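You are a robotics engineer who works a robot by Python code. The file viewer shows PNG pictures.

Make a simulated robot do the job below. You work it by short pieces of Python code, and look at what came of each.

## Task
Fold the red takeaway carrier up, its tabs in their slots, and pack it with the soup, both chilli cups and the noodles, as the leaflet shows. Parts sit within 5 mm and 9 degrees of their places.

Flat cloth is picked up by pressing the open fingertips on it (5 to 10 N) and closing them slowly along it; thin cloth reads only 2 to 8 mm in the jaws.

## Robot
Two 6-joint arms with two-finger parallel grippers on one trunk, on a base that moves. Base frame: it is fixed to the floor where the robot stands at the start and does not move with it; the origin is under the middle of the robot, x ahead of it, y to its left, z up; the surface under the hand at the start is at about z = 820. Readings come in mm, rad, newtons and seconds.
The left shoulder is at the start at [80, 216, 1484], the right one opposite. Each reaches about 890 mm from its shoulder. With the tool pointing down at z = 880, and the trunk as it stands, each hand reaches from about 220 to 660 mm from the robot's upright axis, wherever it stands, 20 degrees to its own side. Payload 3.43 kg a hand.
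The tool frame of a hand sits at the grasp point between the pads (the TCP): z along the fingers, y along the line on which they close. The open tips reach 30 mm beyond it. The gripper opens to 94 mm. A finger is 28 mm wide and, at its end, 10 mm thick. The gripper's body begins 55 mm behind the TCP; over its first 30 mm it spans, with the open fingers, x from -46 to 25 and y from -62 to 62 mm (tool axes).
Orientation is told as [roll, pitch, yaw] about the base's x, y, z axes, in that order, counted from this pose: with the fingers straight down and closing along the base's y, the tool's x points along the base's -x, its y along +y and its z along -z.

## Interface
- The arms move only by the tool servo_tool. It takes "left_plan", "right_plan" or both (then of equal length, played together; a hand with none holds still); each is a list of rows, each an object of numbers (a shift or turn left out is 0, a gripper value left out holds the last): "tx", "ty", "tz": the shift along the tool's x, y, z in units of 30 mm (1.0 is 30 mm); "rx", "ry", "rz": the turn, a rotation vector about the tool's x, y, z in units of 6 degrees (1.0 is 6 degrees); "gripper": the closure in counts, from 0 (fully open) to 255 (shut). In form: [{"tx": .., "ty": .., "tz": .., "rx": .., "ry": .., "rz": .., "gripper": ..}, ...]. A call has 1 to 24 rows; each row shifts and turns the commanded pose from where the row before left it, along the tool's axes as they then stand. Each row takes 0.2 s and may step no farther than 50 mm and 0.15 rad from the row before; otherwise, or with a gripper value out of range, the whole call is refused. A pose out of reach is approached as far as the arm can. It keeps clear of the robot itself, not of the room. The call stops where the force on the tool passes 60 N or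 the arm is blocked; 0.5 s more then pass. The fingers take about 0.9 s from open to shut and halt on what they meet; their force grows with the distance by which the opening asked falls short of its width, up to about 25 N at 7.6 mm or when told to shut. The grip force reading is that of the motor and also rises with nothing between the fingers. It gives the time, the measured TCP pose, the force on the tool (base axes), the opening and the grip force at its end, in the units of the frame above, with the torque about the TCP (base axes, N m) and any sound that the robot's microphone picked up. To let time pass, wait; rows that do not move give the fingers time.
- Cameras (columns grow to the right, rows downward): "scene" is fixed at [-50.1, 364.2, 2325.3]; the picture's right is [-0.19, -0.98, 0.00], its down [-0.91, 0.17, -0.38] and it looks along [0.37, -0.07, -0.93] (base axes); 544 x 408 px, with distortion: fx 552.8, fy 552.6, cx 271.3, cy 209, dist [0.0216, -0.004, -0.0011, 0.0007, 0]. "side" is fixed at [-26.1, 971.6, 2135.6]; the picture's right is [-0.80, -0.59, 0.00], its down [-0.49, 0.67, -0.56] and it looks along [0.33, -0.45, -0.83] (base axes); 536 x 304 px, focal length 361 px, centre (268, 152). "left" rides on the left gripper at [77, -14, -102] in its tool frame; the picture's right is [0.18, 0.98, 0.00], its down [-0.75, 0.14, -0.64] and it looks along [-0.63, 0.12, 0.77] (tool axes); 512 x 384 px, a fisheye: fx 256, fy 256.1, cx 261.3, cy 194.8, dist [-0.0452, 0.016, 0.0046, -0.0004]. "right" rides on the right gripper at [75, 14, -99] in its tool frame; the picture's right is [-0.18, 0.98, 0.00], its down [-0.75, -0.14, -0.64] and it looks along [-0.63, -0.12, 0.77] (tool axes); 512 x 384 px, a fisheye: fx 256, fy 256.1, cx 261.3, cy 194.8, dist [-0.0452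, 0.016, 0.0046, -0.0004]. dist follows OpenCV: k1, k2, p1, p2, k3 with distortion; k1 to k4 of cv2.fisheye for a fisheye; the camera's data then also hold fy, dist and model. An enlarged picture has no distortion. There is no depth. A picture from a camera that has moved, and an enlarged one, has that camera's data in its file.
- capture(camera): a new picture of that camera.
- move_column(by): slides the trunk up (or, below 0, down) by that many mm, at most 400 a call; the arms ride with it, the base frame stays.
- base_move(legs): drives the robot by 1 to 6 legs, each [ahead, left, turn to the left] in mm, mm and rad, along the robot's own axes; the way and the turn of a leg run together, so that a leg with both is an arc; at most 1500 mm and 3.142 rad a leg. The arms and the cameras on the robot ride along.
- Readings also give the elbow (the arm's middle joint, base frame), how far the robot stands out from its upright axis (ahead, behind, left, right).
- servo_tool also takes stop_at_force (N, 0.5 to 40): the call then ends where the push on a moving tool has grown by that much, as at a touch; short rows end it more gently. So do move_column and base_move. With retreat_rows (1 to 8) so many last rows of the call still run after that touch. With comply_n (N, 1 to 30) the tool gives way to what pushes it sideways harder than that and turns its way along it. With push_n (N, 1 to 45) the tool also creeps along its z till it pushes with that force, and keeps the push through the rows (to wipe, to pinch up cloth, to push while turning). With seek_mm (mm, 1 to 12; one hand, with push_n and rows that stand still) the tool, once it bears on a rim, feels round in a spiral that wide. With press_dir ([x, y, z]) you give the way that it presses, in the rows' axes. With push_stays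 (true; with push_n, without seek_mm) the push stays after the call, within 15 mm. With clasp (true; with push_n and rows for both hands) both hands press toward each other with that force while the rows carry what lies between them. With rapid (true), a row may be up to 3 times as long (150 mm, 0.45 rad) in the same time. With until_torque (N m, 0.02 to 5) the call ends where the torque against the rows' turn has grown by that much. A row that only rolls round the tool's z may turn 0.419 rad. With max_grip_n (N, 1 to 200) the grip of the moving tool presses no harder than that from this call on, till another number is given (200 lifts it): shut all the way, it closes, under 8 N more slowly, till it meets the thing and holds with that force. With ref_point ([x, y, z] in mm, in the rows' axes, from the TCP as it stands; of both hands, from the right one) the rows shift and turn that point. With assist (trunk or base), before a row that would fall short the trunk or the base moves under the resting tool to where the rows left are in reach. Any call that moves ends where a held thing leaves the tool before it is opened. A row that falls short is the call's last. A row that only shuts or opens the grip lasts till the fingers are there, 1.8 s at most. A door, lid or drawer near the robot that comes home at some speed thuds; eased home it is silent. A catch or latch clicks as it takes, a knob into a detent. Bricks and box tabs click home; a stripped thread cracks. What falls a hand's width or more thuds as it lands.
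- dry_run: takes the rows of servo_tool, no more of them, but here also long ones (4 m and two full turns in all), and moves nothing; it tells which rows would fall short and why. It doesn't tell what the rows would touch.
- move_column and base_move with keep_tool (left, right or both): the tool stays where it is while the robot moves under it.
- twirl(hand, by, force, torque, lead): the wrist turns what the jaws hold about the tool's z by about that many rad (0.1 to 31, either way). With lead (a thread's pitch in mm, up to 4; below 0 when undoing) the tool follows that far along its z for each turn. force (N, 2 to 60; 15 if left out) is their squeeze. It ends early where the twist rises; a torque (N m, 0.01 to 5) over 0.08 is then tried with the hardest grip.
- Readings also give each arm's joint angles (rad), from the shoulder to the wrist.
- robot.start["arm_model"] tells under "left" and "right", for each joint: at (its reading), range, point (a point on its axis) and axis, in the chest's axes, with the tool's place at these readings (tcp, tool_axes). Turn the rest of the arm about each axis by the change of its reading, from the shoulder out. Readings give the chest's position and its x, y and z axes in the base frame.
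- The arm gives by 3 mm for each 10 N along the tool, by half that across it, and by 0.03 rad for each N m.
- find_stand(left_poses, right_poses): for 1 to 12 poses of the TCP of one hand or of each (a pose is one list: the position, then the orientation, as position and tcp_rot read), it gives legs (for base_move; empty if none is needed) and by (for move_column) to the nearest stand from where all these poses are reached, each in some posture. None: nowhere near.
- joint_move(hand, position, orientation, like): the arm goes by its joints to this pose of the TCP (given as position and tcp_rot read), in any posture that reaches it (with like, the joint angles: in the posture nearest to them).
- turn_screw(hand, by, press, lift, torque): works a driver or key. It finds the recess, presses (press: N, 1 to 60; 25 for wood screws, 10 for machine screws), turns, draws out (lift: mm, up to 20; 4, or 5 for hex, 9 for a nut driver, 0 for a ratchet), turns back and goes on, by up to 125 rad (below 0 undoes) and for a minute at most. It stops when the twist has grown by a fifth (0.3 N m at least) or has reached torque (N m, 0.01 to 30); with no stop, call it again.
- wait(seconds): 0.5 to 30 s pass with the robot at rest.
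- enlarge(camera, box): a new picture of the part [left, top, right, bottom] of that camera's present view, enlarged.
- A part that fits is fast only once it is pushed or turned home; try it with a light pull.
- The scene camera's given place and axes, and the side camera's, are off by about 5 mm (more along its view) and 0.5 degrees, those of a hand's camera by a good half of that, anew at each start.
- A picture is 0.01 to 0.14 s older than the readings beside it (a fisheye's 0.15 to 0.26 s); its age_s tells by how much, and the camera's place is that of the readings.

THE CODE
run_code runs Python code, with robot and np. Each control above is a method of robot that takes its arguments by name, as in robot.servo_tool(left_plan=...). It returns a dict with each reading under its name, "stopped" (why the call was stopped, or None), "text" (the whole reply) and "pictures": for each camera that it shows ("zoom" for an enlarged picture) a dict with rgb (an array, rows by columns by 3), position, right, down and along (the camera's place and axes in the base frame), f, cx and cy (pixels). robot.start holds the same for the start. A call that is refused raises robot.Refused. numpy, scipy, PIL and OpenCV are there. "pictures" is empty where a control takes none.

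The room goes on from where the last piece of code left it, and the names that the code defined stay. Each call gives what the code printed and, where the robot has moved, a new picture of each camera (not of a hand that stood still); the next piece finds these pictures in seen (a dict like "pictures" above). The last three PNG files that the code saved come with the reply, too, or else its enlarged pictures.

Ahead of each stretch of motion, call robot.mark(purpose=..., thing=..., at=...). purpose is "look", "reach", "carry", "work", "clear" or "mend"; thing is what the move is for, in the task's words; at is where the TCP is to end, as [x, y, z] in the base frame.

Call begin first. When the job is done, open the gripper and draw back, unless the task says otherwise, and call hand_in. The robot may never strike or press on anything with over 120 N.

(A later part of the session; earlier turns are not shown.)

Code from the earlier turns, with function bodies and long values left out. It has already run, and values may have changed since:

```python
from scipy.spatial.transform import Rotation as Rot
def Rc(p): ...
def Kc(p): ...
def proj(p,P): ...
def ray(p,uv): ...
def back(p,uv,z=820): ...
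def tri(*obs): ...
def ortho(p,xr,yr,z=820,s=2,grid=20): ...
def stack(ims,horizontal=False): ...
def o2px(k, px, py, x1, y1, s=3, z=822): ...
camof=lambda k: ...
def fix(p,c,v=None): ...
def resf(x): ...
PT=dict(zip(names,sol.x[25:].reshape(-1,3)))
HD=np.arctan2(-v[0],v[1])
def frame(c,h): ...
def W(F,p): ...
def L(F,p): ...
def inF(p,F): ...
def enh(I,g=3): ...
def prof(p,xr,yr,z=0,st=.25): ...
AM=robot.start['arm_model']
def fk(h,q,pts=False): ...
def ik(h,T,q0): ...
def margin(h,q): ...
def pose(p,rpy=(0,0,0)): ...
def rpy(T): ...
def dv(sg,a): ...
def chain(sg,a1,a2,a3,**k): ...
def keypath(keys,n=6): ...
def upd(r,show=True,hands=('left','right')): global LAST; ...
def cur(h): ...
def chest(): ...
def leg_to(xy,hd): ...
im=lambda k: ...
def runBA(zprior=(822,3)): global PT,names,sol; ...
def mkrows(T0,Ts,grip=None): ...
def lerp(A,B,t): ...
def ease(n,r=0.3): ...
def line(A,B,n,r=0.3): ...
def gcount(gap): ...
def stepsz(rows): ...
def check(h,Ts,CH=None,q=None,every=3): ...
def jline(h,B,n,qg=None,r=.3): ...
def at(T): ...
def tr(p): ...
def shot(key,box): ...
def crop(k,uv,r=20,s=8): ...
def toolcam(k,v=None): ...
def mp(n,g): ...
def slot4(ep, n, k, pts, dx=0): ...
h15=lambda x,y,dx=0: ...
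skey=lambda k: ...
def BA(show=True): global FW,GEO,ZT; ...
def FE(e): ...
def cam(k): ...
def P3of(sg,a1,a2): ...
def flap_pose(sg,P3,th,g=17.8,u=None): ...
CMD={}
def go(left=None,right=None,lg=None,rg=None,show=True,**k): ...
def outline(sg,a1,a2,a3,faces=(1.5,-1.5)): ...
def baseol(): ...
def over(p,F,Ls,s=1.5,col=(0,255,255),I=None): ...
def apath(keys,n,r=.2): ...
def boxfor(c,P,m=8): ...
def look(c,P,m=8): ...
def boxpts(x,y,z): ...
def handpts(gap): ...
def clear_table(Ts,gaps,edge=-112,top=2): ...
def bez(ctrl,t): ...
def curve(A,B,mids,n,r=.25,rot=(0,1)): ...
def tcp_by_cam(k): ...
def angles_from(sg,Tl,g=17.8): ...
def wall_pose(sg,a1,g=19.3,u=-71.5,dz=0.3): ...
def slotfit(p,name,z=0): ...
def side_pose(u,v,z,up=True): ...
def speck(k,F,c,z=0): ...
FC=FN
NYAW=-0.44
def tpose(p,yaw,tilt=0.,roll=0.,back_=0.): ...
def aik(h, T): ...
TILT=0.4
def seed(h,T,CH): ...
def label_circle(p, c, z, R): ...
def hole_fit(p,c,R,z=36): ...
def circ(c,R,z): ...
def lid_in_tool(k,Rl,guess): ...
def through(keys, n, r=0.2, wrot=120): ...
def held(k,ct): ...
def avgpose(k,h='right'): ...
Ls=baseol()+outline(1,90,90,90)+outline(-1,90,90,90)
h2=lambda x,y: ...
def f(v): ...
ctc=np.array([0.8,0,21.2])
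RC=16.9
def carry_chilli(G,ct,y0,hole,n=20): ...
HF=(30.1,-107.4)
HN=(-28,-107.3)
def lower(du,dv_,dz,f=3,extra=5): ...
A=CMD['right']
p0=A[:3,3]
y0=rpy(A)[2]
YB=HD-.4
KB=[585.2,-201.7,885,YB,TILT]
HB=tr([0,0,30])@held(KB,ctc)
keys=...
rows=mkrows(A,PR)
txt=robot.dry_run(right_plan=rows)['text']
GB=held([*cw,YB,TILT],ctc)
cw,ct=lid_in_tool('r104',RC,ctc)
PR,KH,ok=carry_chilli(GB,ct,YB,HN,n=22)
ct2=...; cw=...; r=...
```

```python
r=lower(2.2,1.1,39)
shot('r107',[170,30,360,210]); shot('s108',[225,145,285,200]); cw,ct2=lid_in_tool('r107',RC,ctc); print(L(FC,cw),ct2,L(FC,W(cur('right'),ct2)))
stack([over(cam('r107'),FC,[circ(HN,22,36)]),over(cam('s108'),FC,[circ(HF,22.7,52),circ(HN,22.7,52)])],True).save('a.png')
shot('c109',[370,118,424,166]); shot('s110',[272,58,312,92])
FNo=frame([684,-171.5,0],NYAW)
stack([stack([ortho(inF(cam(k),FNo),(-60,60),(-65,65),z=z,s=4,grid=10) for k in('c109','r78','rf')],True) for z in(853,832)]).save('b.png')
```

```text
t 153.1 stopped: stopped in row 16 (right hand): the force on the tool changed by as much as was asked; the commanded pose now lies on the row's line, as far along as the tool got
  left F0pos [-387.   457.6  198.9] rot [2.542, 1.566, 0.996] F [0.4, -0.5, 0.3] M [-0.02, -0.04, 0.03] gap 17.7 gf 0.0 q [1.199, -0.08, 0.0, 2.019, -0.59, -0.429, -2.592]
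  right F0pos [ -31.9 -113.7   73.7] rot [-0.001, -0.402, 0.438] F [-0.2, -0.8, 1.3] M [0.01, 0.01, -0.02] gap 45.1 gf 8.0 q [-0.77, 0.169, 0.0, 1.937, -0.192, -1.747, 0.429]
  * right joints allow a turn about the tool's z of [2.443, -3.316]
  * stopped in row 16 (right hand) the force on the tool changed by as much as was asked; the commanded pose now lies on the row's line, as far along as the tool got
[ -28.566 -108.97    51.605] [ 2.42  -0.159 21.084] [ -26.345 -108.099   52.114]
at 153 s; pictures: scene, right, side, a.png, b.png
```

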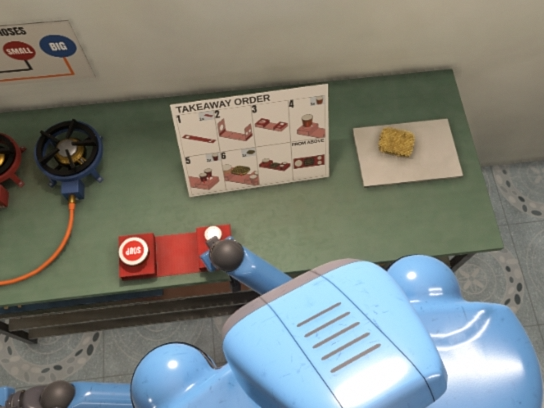

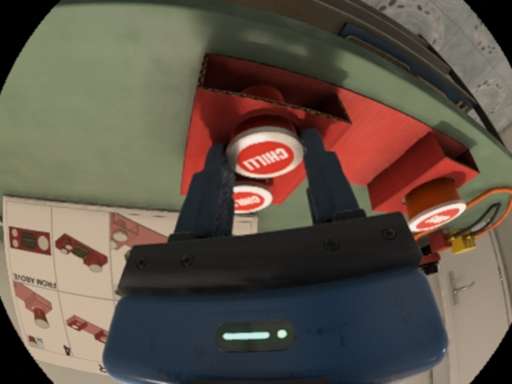

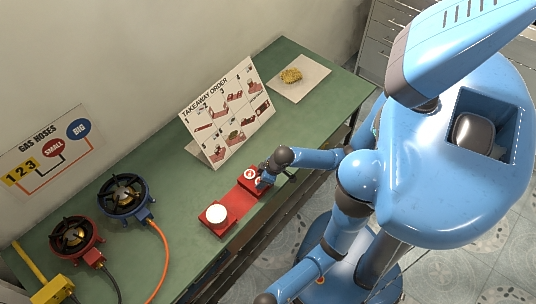

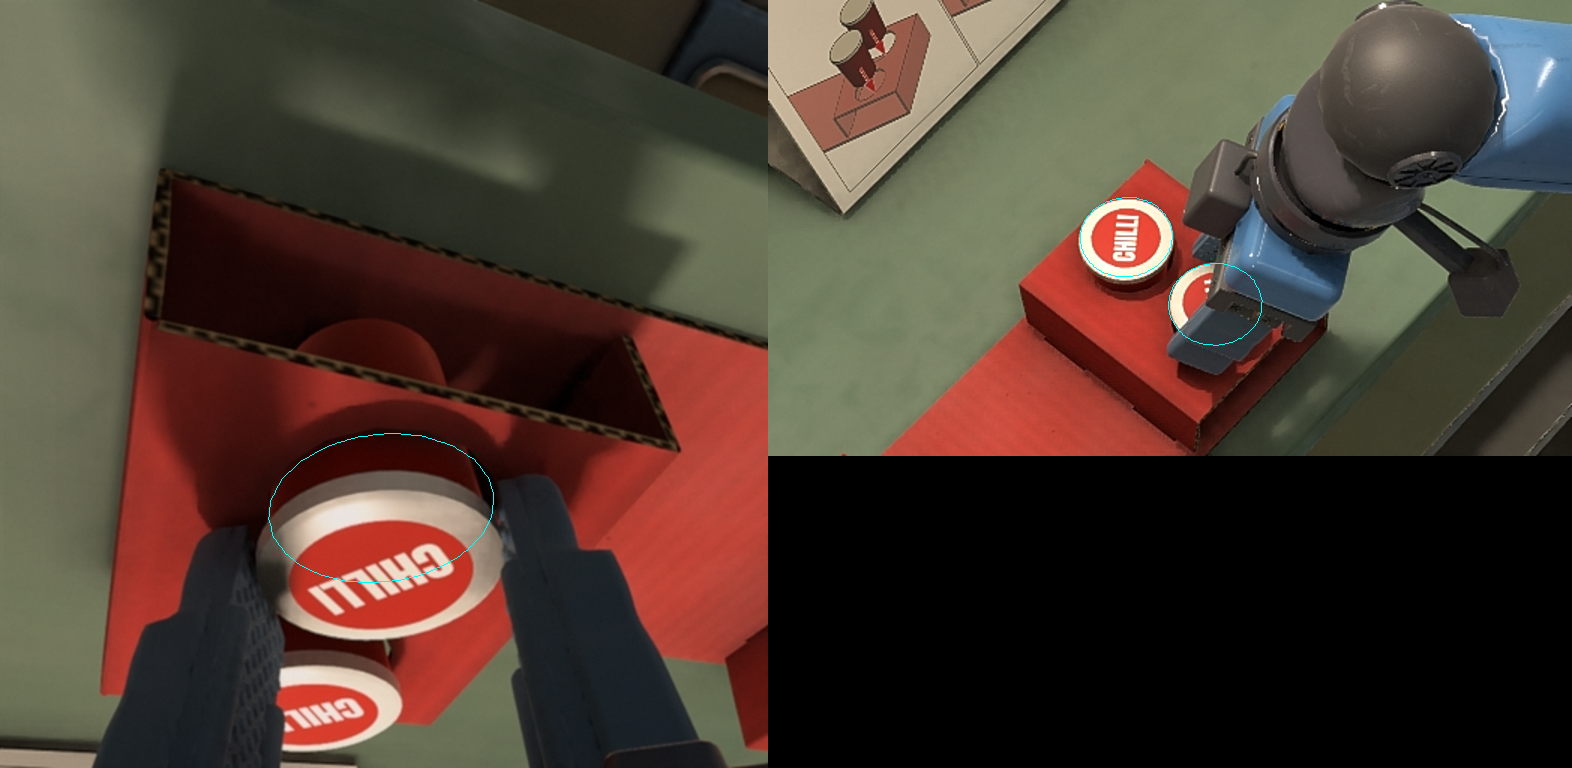

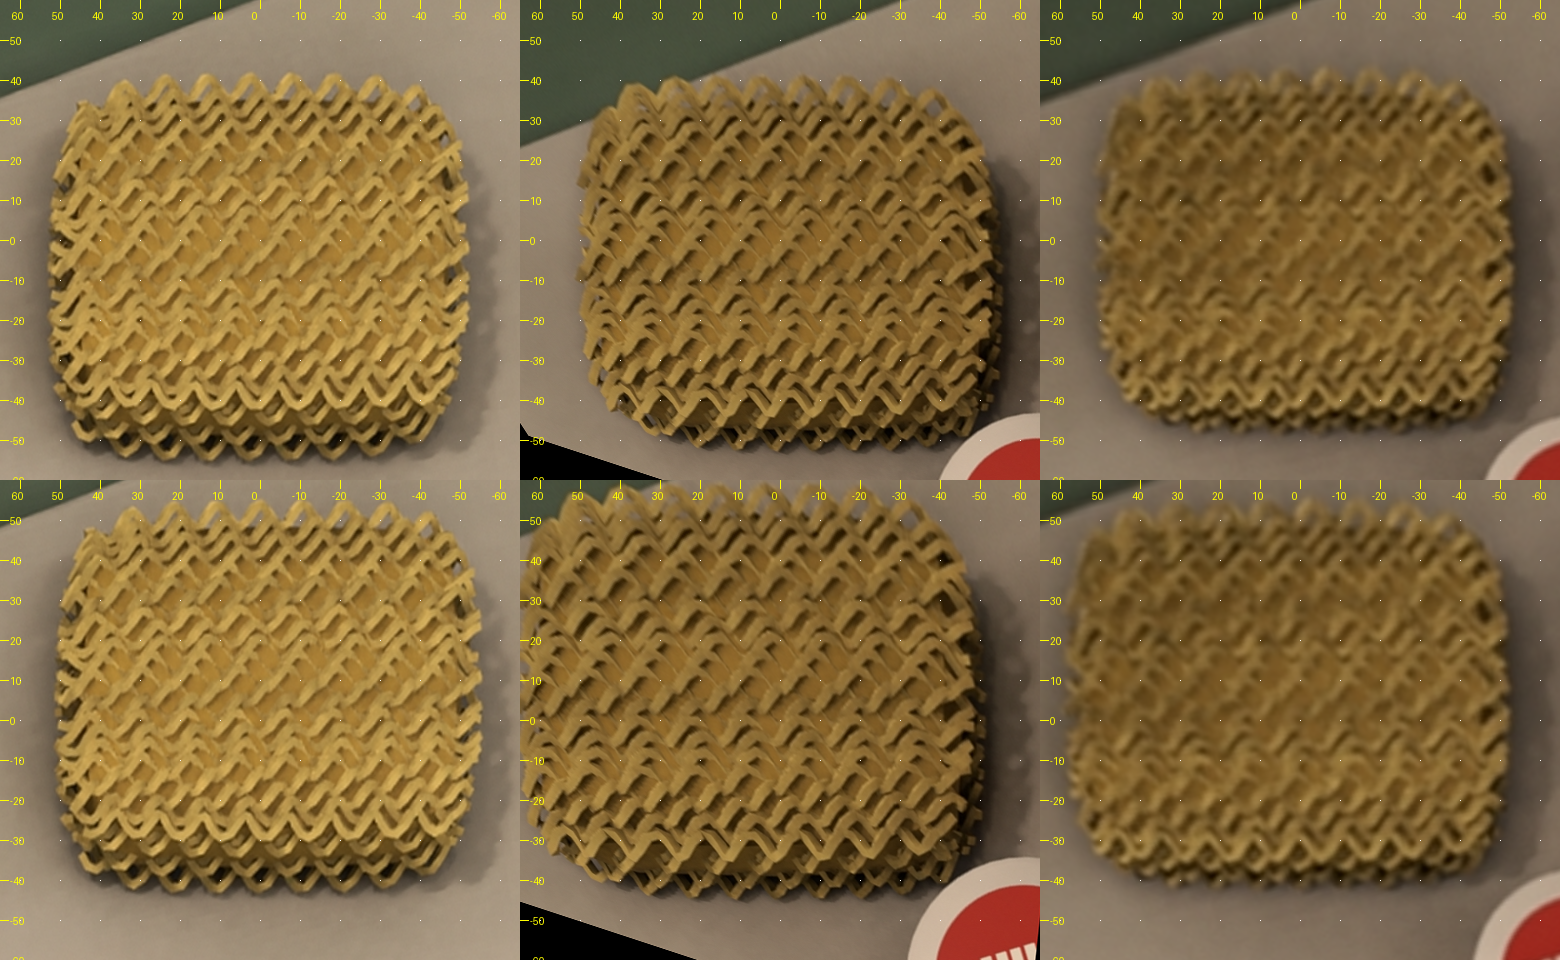

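```python
A=CMD['right']; A[:3,3]=avgpose('r107')[:3,3]; p0=A[:3,3]; y0=rpy(A)[2]
NC=W(FNo,[-.8,-1.5,0]); YN=NYAW+np.pi/2; HNd=tpose([NC[0],NC[1],904],YN,0)
keys=[[*p0,y0,TILT],[p0[0]-1,p0[1]-2,p0[2]+24,y0,TILT],[p0[0]+18,p0[1]-55,p0[2]+40,y0+.02,TILT],[555,100,p0[2]+40,.65,.36],[635,-80,p0[2]+30,.95,.14],[*HNd[:3,3],YN,0]]
PR=[tpose(k[:3],k[3],k[4]) for k in through(keys,22,r=.25,wrot=200)]+[HNd]*2
rows=mkrows(A,PR); print(stepsz(rows)); check('right',PR,every=4)
def leaf_clear(Ts,gap=94,extra=None):
    a,b,c=PT['leafBR'],PT['leafBL'],PT['leafTR']; g=np.array([a+(b-a)*s+(c-a)*t for s in np.linspace(0,1,43) for t in np.linspace(0,1,31)])
    from scipy.spatial import cKDTree; tree=cKDTree(g); hp=handpts(gap) if extra is None else np.vstack([handpts(gap),extra])
    return min(tree.query(W(T,hp))[0].min() for T in Ts)
lc=leaf_clear(PR); print('leaflet clearance',lc)
txt=robot.dry_run(right_plan=rows)['text']; print(txt)
if txt.startswith('every') and stepsz(rows)[0]<50 and stepsz(rows)[1]<.15 and lc>25:
    robot.mark(purpose="clear",thing="second chilli cup",at=at(A))
    r=go(right=[A,A],rg=gcount(60))
    if r['right_finger_gap']>55:
        robot.mark(purpose="reach",thing="noodles",at=[float(NC[0]),float(NC[1]),867.])
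        r=go(right=PR,rg=[None]*5+[0]*19)
        shot('r111',[140,40,390,260]); print(tcp_by_cam('r111')[:3,3],cur('right')[:3,3],CMD['right'][:3,3],rpy(CMD['right']))
        stack([im('r111'),ortho(inF(cam('r111'),FNo),(-60,60),(-65,65),z=853,s=4,grid=10)],True).save('a.png')
```

```text
(np.float64(42.40766017372333), np.float64(0.08633547297283352))
   0 [ -33. -114.   78.] [-0.77  0.17  0.    1.95 -0.19 -1.76  0.42] 0.0001
   4 [  -6. -179.  113.] [-0.6   0.13  0.    2.13 -0.12 -1.87  0.24] 0.0
   8 [  72. -329.  113.] [-0.09  0.1   0.    2.17  0.12 -1.9  -0.25] 0.0
   12 [ 149. -474.  112.] [ 0.33  0.3   0.    1.91  0.27 -1.99 -0.75] 0.0001
   16 [ 223. -612.  101.] [ 0.51  0.62  0.    1.37  0.12 -1.96 -1.28] 0.0
   20 [ 266. -683.   84.] [ 0.57  0.84  0.    0.9   0.   -1.75 -1.53] 0.0
   23 [ 268. -686.   83.] [ 0.57  0.85  0.    0.88 -0.   -1.73 -1.54] 0.0
  max dq 0.16 margin -0.01
leaflet clearance 41.46357691514103
right hand would fall short: row 15 (row 15: joint 5 at its end (1 is at the shoulder); short by 18.0 mm and 0.052 rad; another posture of the arm reaches the last pose; with assist the robot looks for a place from which the rows are in reach)
at 153 s; pictures: scene, side
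```

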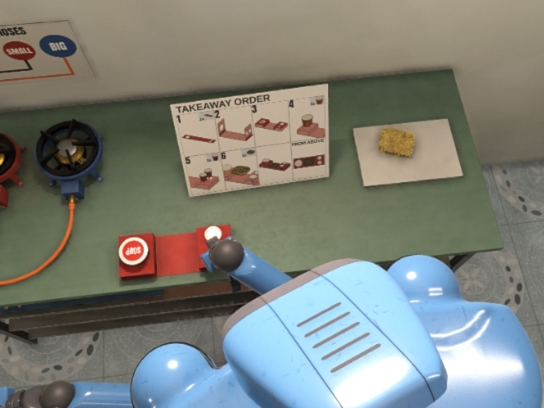

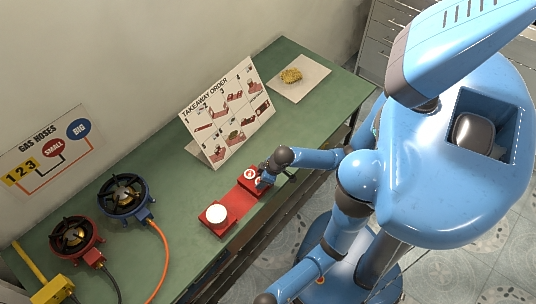

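```python
SH=W(chest(),AM['right']['point'][1])
def rpose(k,az=None):
    a=np.arctan2(k[1]-SH[1],k[0]-SH[0]) if az is None else az
    T=pose(k[:3],(0,0,k[3])); T[:3,:3]=Rot.from_rotvec(k[4]*np.array([np.sin(a),-np.cos(a),0])).as_matrix()@T[:3,:3]; return T
keys=[[*p0,y0,TILT],[p0[0]-1,p0[1]-2,p0[2]+24,y0,TILT],[p0[0]+18,p0[1]-55,p0[2]+38,y0+.02,TILT],[555,100,p0[2]+36,.65,.38],[635,-80,p0[2]+25,.95,.2],[*HNd[:3,3],YN,0]]
KS=through(keys,22,r=.25,wrot=200)
PR=[rpose(k,min(y0,np.arctan2(k[1]-SH[1],k[0]-SH[0]))) for k in KS]+[HNd]*2
rows=mkrows(A,PR); print(stepsz(rows)); check('right',PR,every=4)
lc=leaf_clear(PR); print('leaflet clearance',lc)
txt=robot.dry_run(right_plan=rows)['text']; print(txt)
if txt.startswith('every') and stepsz(rows)[0]<50 and stepsz(rows)[1]<.15 and lc>25:
    robot.mark(purpose="clear",thing="second chilli cup",at=at(A))
    r=go(right=[A,A],rg=gcount(60))
    if r['right_finger_gap']>55:
        robot.mark(purpose="reach",thing="noodles",at=[float(NC[0]),float(NC[1]),867.])
        r=go(right=PR,rg=[None]*5+[0]*19)
        shot('r111',[140,40,390,260]); print(tcp_by_cam('r111')[:3,3],cur('right')[:3,3],CMD['right'][:3,3],rpy(CMD['right']))
        stack([im('r111'),ortho(inF(cam('r111'),FNo),(-60,60),(-65,65),z=853,s=4,grid=10)],True).save('a.png')
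```

```text
(np.float64(42.38647482051321), np.float64(0.08591308975661499))
   0 [ -33. -114.   78.] [-0.77  0.17  0.    1.95 -0.19 -1.76  0.42] 0.0001
   4 [  -6. -180.  111.] [-0.6   0.13  0.    2.12 -0.13 -1.87  0.24] 0.0
   8 [  72. -330.  111.] [-0.14  0.09  0.    2.18  0.   -1.87 -0.26] 0.0
   12 [ 150. -475.  108.] [ 0.22  0.22  0.    1.99 -0.   -1.86 -0.78] 0.0
   16 [ 224. -614.   96.] [ 0.47  0.54  0.    1.49 -0.   -1.86 -1.29] 0.0001
   20 [ 266. -683.   83.] [ 0.57  0.84  0.    0.91 -0.   -1.74 -1.53] 0.0
   23 [ 268. -686.   83.] [ 0.57  0.85  0.    0.88 -0.   -1.73 -1.54] 0.0
  max dq 0.17 margin 0.13
leaflet clearance 45.75248682178913
every row is in reach
t 154.1 stopped: None
  left F0pos [-387.   457.7  198.9] rot [2.556, 1.566, 1.01] F [0.6, -0.3, 0.5] M [-0.02, -0.02, 0.04] gap 17.7 gf 0.2 q [1.199, -0.08, 0.0, 2.019, -0.59, -0.429, -2.592]
  right F0pos [ -32.3 -113.7   72.8] rot [-0.001, -0.402, 0.438] F [0.7, -0.1, -0.9] M [0.03, 0.0, 0.0] gap 60.4 gf 0.0 q [-0.768, 0.168, 0.0, 1.939, -0.192, -1.747, 0.428]
  * left_mean force [0.1, 0.44, -0.05]
  * right_mean force [0.19, -0.03, 0.3]
  * right joints allow a turn about the tool's z of [2.443, -3.316]
t 159.0 stopped: None
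  left F0pos [-386.9  457.6  199. ] rot [2.574, 1.566, 1.032] F [0.3, 0.0, -0.6] M [0.0, 0.0, 0.04] gap 17.7 gf 0.1 q [1.199, -0.08, 0.0, 2.019, -0.59, -0.429, -2.592]
  right F0pos [ 266.5 -685.8   84.8] rot [0.001, -0.001, 1.127] F [0.0, -0.3, 0.0] M [-0.02, -0.01, 0.01] gap 94.0 gf 0.1 q [0.572, 0.845, 0.0, 0.904, 0.002, -1.749, -1.536]
  * left_mean force [-0.45, -0.01, -0.2]
  * right_mean force [-0.21, -0.03, -0.1]
  * right joints allow a turn about the tool's z of [4.538, -1.396]
[ 679.98  -172.263  905.37 ] [ 681.1 -172.4  906.1] [ 682.637 -172.516  904.   ] [0.    0.    1.131]
at 159 s; pictures: scene, right, side, a.png
```

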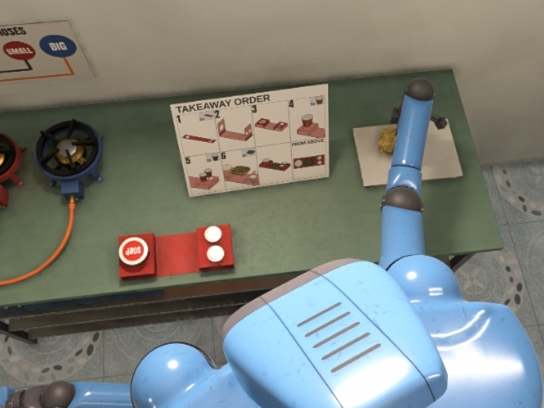

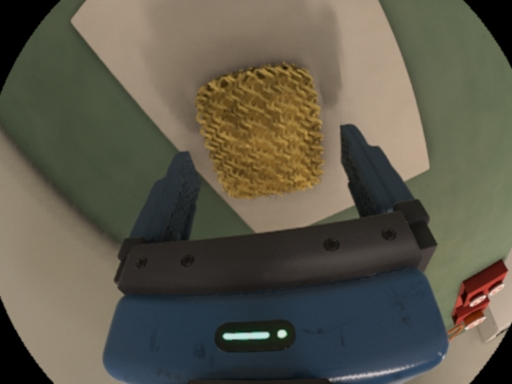

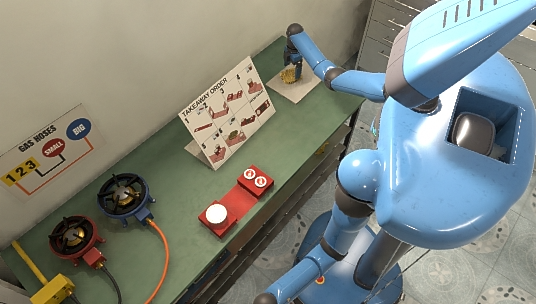

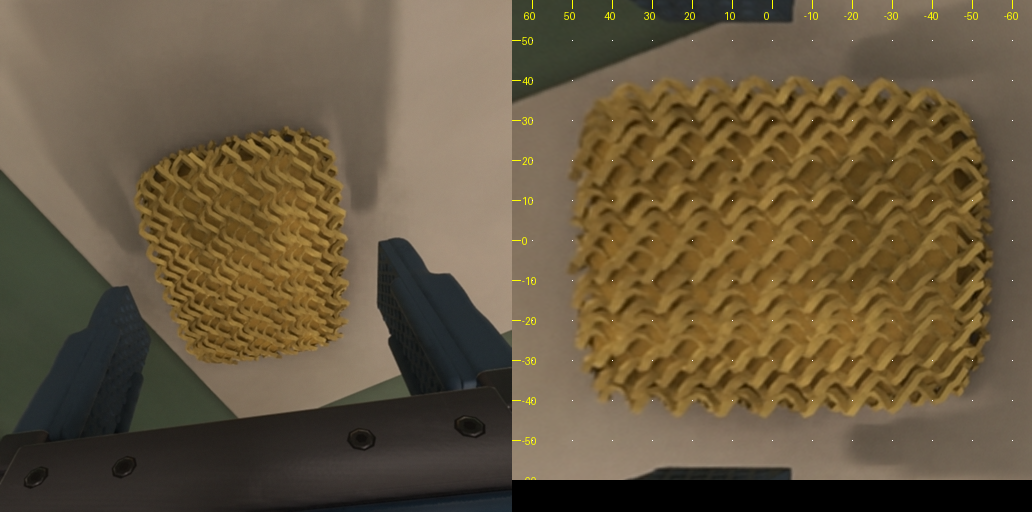

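```python
A=CMD['right'].copy(); A[:3,3]=avgpose('r111')[:3,3]; CMD['right']=A
d=FNo[:3,:3]@[1.8,.7,0]; M=tr(d+[0,0,-12])@A; GN=tr(d+[0,0,-38.5])@A
r=go(right=line(A,M,2,.01)+line(M,GN,5,.01),stop_at_force=4)
if r['stopped'] is None:
    r=go(right=[GN,GN],rg=255,max_grip_n=7)
shot('r112',[130,40,400,270]); T=tcp_by_cam('r112'); print(T[:3,3])
FT=frame([T[0,3],T[1,3],0],rpy(T)[2]-np.pi/2)
stack([im('r112'),ortho(inF(cam('r112'),FT),(-60,60),(-65,65),z=853,s=4,grid=10)],True).save('a.png')
```

```text
t 161.0 stopped: None
  left F0pos [-386.9  457.5  199. ] rot [2.591, 1.564, 1.048] F [-1.3, 0.6, 0.2] M [-0.02, 0.0, -0.05] gap 17.7 gf 0.1 q [1.199, -0.08, 0.0, 2.019, -0.59, -0.429, -2.592]
  right F0pos [ 269.  -686.2   44.9] rot [0.001, -0.001, 1.127] F [-0.6, 0.5, 1.1] M [-0.02, 0.0, 0.0] gap 94.0 gf 0.0 q [0.572, 0.859, 0.0, 0.752, 0.002, -1.613, -1.536]
  * right joints allow a turn about the tool's z of [4.538, -1.396]
t 162.6 stopped: None
  left F0pos [-387.   457.7  198.9] rot [2.558, 1.567, 1.012] F [-0.3, 0.3, -0.4] M [0.01, -0.04, -0.02] gap 17.7 gf 0.0 q [1.199, -0.08, 0.0, 2.019, -0.59, -0.429, -2.592]
  right F0pos [ 268.7 -685.9   45.3] rot [0.001, 0.0, 1.127] F [0.2, 0.5, 1.1] M [0.0, -0.01, -0.01] gap 84.9 gf 4.3 q [0.572, 0.859, 0.0, 0.754, 0.0, -1.614, -1.536]
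  * left_mean force [0.09, -0.02, 0.01]
  * right_mean force [0.01, 0.01, 0.58]
  * right joints allow a turn about the tool's z of [4.538, -1.396]
[ 682.679 -173.722  864.988]
at 163 s; pictures: scene, right, side, a.png
```

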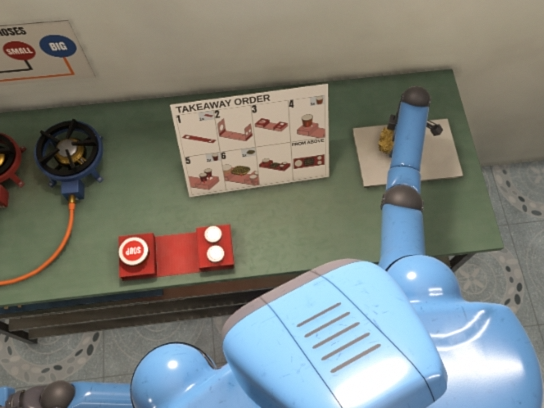

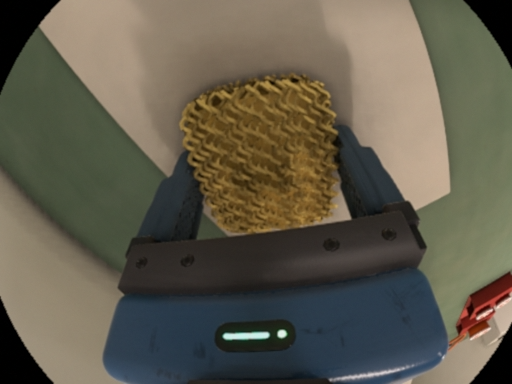

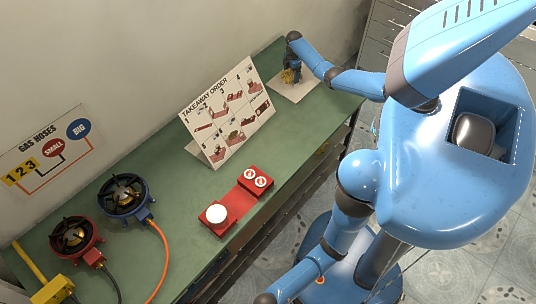

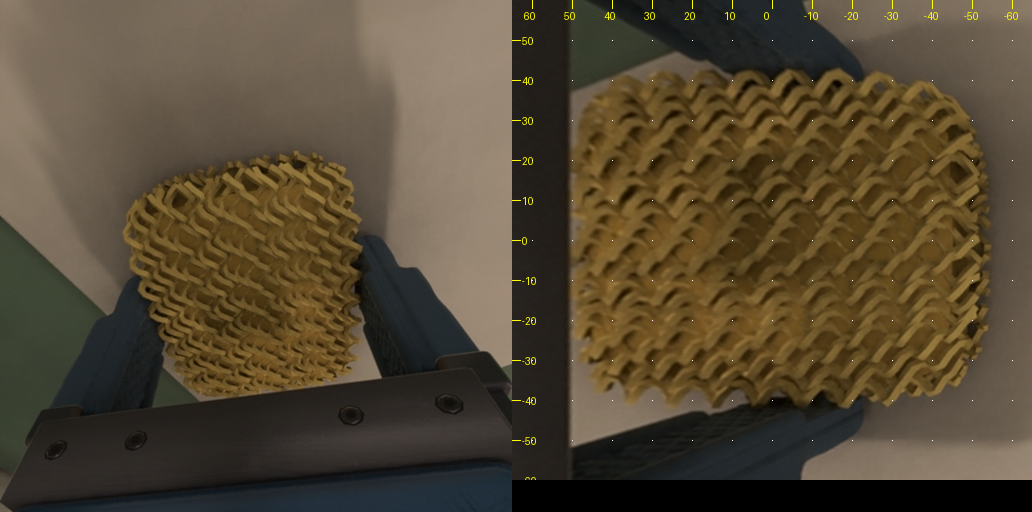

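```python
BC=np.array([1.0,0.4])   # carrier centre in FC
YP=rpy(FC@pose([0,0,0]))[2]+np.pi/2; HP=W(FC,[BC[0]-.3,BC[1]+1.3,0]); p0=GN[:3,3]
HN2=tpose([HP[0],HP[1],900],YP,0)
keys=[[*p0,YN,0],[p0[0]-4,p0[1]+3,p0[2]+25,YN,0],[640,-115,915,YN+.03,.14],[555,60,930,1.25,.4],[495,310,945,1.4,.33],[HP[0]+2,HP[1]-28,934,YP-.01,.1],[HP[0],HP[1]-1,917,YP,.02],[*HN2[:3,3],YP,0]]
KS=through(keys,24,r=.18,wrot=150); PR=[rpose(k) for k in KS]
rows=mkrows(GN,PR); print(stepsz(rows)); check('right',PR,every=3)
nb=np.array([[a,b,c] for a in np.linspace(-52,53,22) for b in np.linspace(-54,54,22) for c in(12,34)])
lc=leaf_clear(PR,85,nb); print('leaflet clearance',lc)
def cupclear(T):
    P=L(FC,W(T,nb)); o=[]
    for c,R,h in((HF,23,53),(HN,23,53),((1,110),39,71)): o.append(np.hypot(np.maximum(np.hypot(*(P[:,:2]-c).T)-R,0),np.maximum(P[:,2]-h,0)).min())
    return min(o)
cc=[round(cupclear(T)) for T in PR]; print(cc)
txt=robot.dry_run(right_plan=rows)['text']; print(txt)
if txt.startswith('every') and stepsz(rows)[0]<50 and stepsz(rows)[1]<.15 and lc>20 and min(cc)>=12:
    robot.mark(purpose="carry",thing="noodles",at=[float(HP[0]),float(HP[1]),856.])
    r=go(right=PR)
    r=upd(robot.wait(seconds=.5),show=False)
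    shot('r113',[60,0,460,280]); shot('s114',[195,160,280,235]); shot('c115',[110,205,245,295]); T=tcp_by_cam('r113'); print(L(FC,T[:3,3]),L(FC,cur('right')[:3,3]),L(FC,HN2[:3,3]))
    zt=L(FC,T[:3,3])[2]-12
    stack([ortho(inF(cam(k),FC),(-75,75),(-80,80),z=zt,s=3.3,grid=10) for k in('r113','s114','c115')],True).save('a.png')
    over(cam('r113'),FC@tr([*BC,0]),Ls,s=2).save('b.png')
```

```text
(np.float64(41.815993621221054), np.float64(0.08198806256472212))
   0 [ 267. -686.   51.] [ 0.57  0.85  0.    0.78 -0.   -1.64 -1.54] 0.0
   3 [ 236. -651.   89.] [ 0.53  0.64  0.    1.29  0.   -1.84 -1.52] 0.0001
   6 [ 169. -551.  103.] [ 0.38  0.3   0.    1.87  0.   -1.86 -1.42] 0.0001
   9 [ 117. -442.  110.] [ 0.14  0.13  0.    2.12  0.   -1.85 -1.24] 0.0
   12 [  78. -326.  119.] [-0.14  0.13  0.    2.16  0.   -1.92 -1.03] 0.0
   15 [  46. -208.  124.] [-0.42  0.23  0.    2.04  0.   -1.95 -0.82] 0.0
   18 [ 16. -88. 119.] [-0.64  0.44  0.    1.73  0.   -1.97 -0.66] 0.0001
   21 [ 1. -2. 97.] [-0.76  0.68  0.    1.25  0.   -1.91 -0.58] 0.0
   23 [ 1. -1. 79.] [-0.76  0.69  0.    1.18  0.   -1.87 -0.58] 0.0
  max dq 0.29 margin 0.04
leaflet clearance 21.311511157635294
[525, 522, 513, 482, 444, 407, 369, 330, 291, 252, 211, 171, 131, 94, 61, 40, 31, 22, 17, 17, 24, 18, 17, 17]
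every row is in reach
t 167.7 stopped: None
  left F0pos [-386.8  457.5  199. ] rot [2.586, 1.567, 1.046] F [-0.3, 0.0, 0.3] M [0.01, -0.01, 0.01] gap 17.7 gf 0.0 q [1.199, -0.08, 0.0, 2.019, -0.59, -0.429, -2.592]
  right F0pos [ 4.1 -1.  78.2] rot [-0.001, 0.006, 1.497] F [0.0, 0.1, 0.3] M [0.01, -0.01, 0.05] gap 84.9 gf 4.2 q [-0.757, 0.695, 0.0, 1.162, -0.002, -1.862, -0.579]
  * right joints allow a turn about the tool's z of [3.491, -2.269]
[ 2.804  2.643 74.827] [ 4.13   1.966 77.164] [ 0.7    1.7   77.464]
at 168 s; pictures: scene, right, side, a.png, b.png
```

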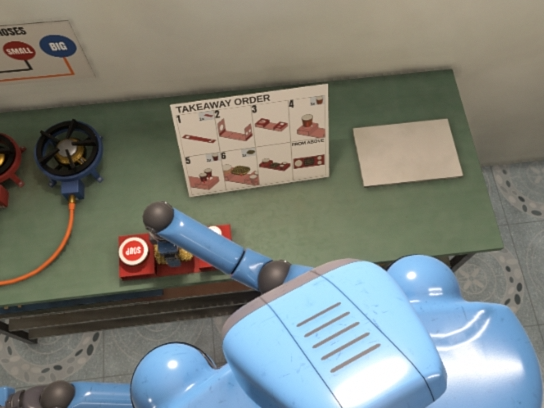

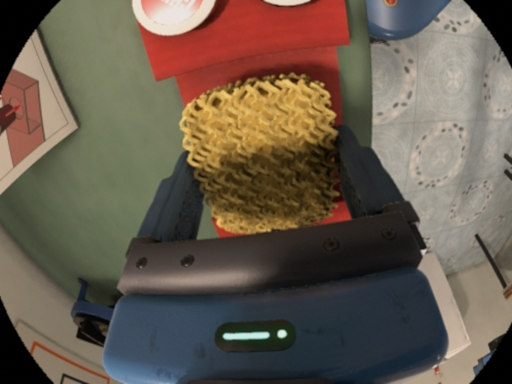

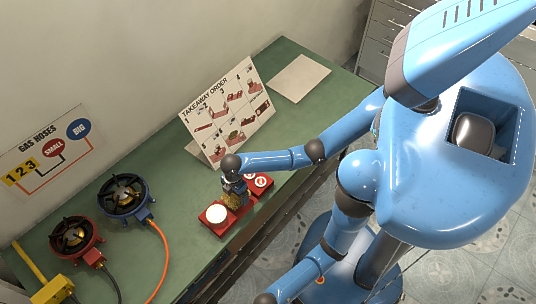

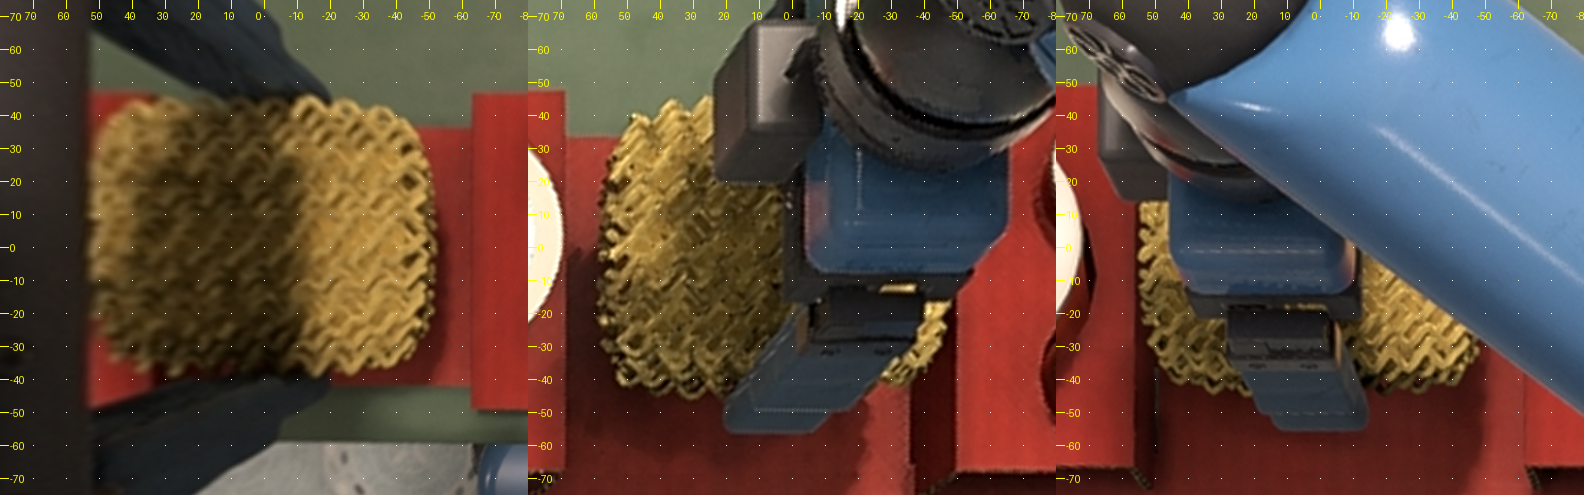

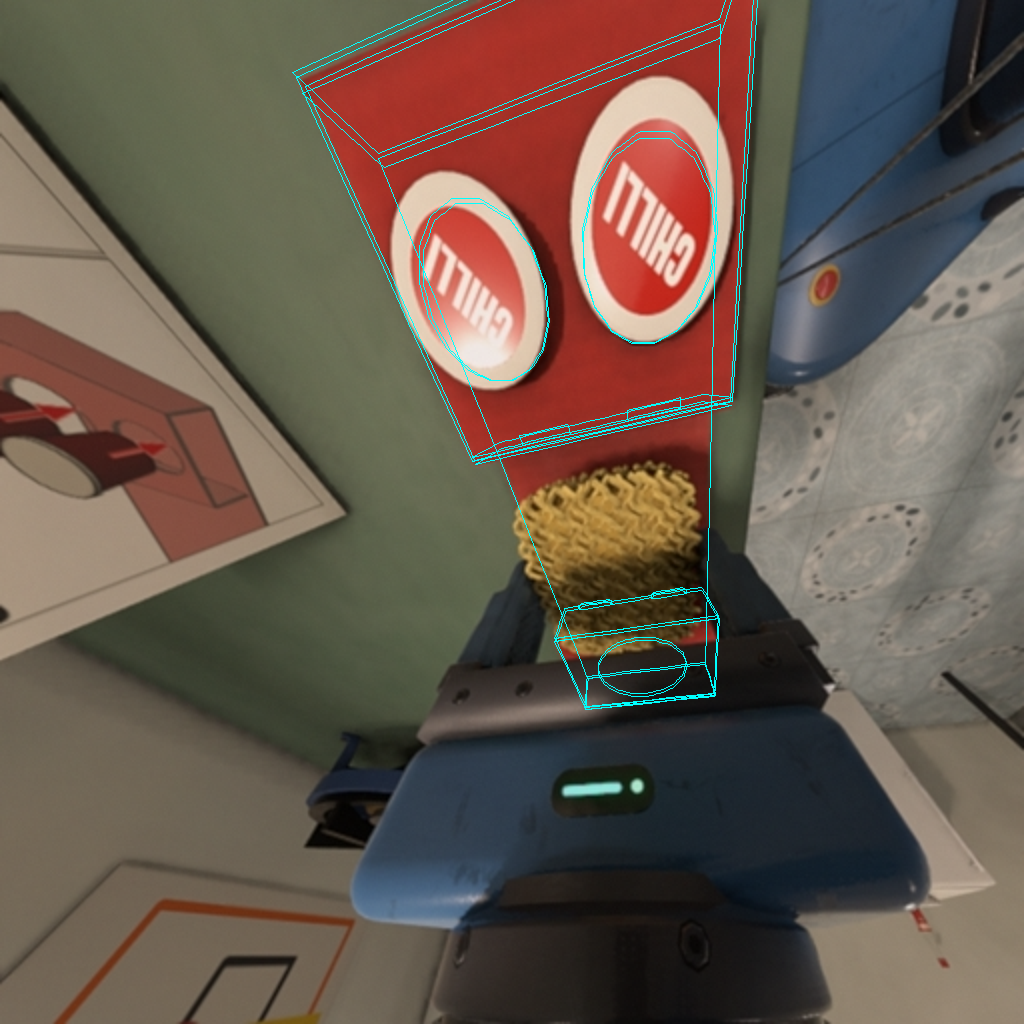

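```python
r=lower(-2.3,-1.6,42.5,f=2.5,extra=4)
shot('r116',[130,20,400,270]); shot('s117',[195,160,280,235]); shot('c118',[110,205,245,295]); T=tcp_by_cam('r116'); print(L(FC,T[:3,3]),L(FC,cur('right')[:3,3]))
stack([ortho(inF(cam(k),FC),(-75,75),(-80,80),z=21.5,s=3.3,grid=10) for k in('r116','s117','c118')],True).save('a.png')
```

```text
t 171.3 stopped: stopped in row 13 (right hand): the force on the tool changed by as much as was asked; the commanded pose now lies on the row's line, as far along as the tool got
  left F0pos [-387.   457.7  198.8] rot [2.558, 1.565, 1.012] F [0.2, -0.4, -0.6] M [0.03, 0.0, -0.03] gap 17.7 gf 0.0 q [1.199, -0.08, 0.0, 2.019, -0.59, -0.429, -2.592]
  right F0pos [ 1.9 -2.6 35.5] rot [0.001, 0.004, 1.497] F [0.2, 0.3, 0.4] M [0.02, 0.02, 0.02] gap 84.9 gf 4.1 q [-0.756, 0.67, 0.0, 1.077, 0.0, -1.751, -0.579]
  * right joints allow a turn about the tool's z of [3.491, -2.443]
  * stopped in row 13 (right hand) the force on the tool changed by as much as was asked; the commanded pose now lies on the row's line, as far along as the tool got
[ 3.722  1.32  34.641] [ 1.939  0.311 34.264]
at 171 s; pictures: scene, right, side, a.png
```

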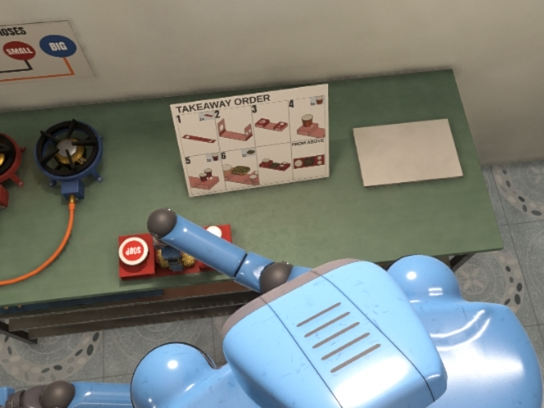

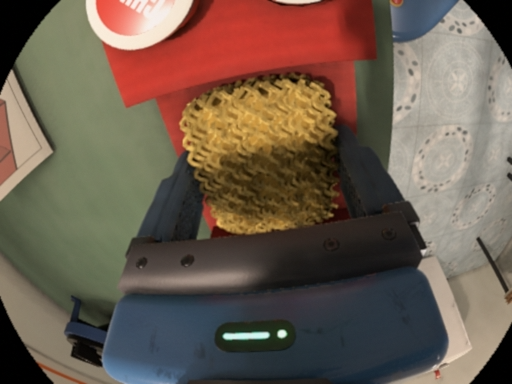

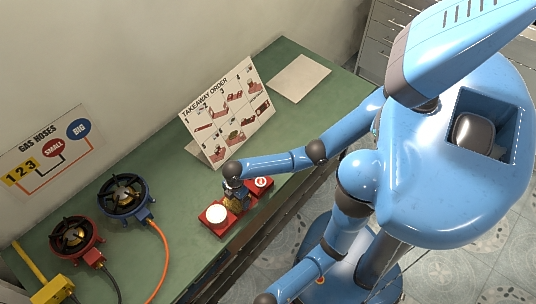

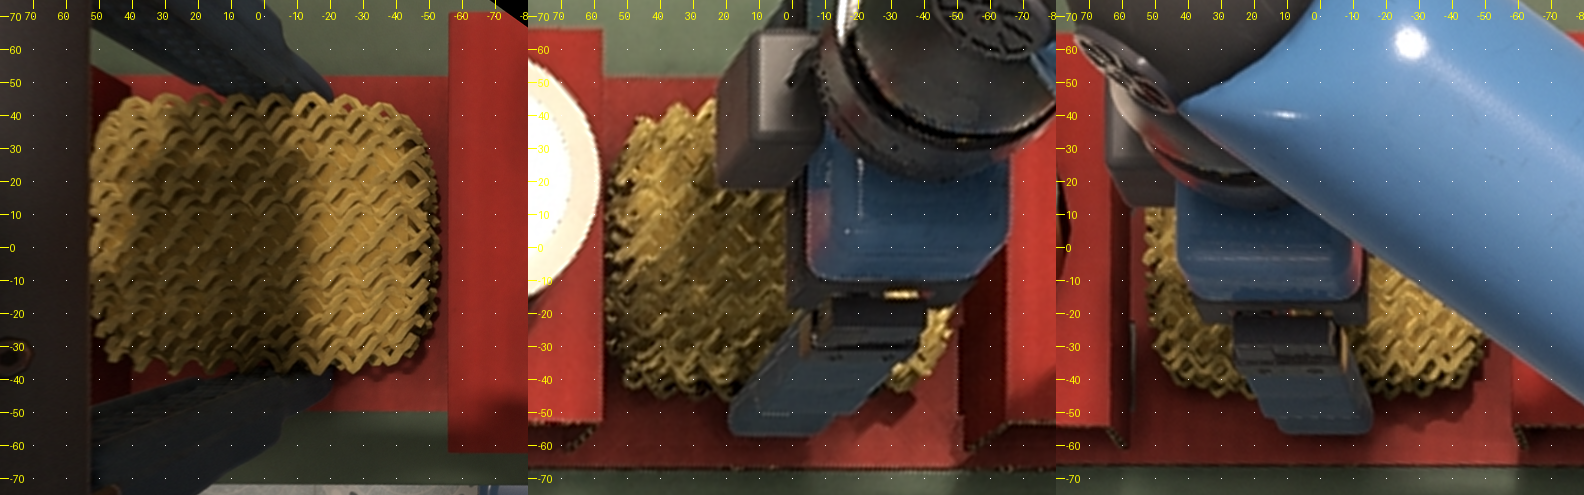

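```python
A=CMD['right']; p0=A[:3,3]; y0=rpy(A)[2]
keys=[[*p0,y0,0],[p0[0],p0[1],p0[2]+45,y0,0],[p0[0]+8,p0[1]-40,p0[2]+85,y0-.03,.2],[530,250,965,y0-.3,.45]]
PR=[rpose(k) for k in through(keys,14,r=.3,wrot=150)]
rows=mkrows(A,PR); print(stepsz(rows),leaf_clear(PR)); check('right',PR,every=0)
nb_=nb; nb=handpts(94); cc=[round(cupclear(T)) for T in PR]; nb=nb_; print(cc)
txt=robot.dry_run(right_plan=rows)['text']; print(txt)
if txt.startswith('every') and min(cc)>15:
    robot.mark(purpose="clear",thing="noodles",at=at(PR[-1]))
    r=go(right=[A,A],rg=0,show=False); print(r['right_finger_gap'])
    if r['right_finger_gap']>92: r=go(right=PR)
    shot('c119',[110,205,245,295]); shot('s120',[185,150,290,245]); shot('c121',[145,222,209,284]); shot('s122',[208,172,266,226])
    FB=FC@tr([*BC,0])
    Lf=Ls+[circ((0,107.7),38.5,70),circ((29,-107.7),22.7,52),circ((-29,-107.7),22.7,52),np.array([[-42,-52,21],[42,-52,21],[42,52,21],[-42,52,21],[-42,-52,21]])]
    stack([over(cam(k),FB,[]) for k in('c119','s120')],True).save('a.png'); stack([over(cam(k),FB,Lf) for k in('c119','s120')],True).save('b.png')
    stack([ortho(inF(cam(k),FB),(-75,75),(-80,80),z=21.5,s=4.5,grid=10) for k in('c121','s122')],True).save('c.png')
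```

```text
(np.float64(38.39223936070935), np.float64(0.13939200817429961)) 87.84970311046916
   13 [  87. -275.  144.] [-0.24  0.2   0.    2.14  0.   -1.89 -0.79] 0.0
  max dq 0.25 margin 0.09
[31, 43, 62, 66, 49, 36, 35, 37, 47, 57, 77, 96, 109, 114]
every row is in reach
93.8
t 175.2 stopped: None
  left F0pos [-386.9  457.5  199. ] rot [2.593, 1.564, 1.05] F [-0.4, -0.6, -0.2] M [-0.02, 0.0, 0.01] gap 17.7 gf 0.0 q [1.199, -0.08, 0.0, 2.019, -0.59, -0.429, -2.592]
  right F0pos [  88.7 -274.2  144.8] rot [-0.329, -0.312, 1.251] F [-0.1, -0.3, 0.5] M [0.0, 0.02, -0.03] gap 93.8 gf 0.0 q [-0.241, 0.197, 0.0, 2.142, 0.003, -1.887, -0.792]
  * right joints allow a turn about the tool's z of [3.665, -2.094]
at 175 s; pictures: scene, right, side, a.png, b.png, c.png
```

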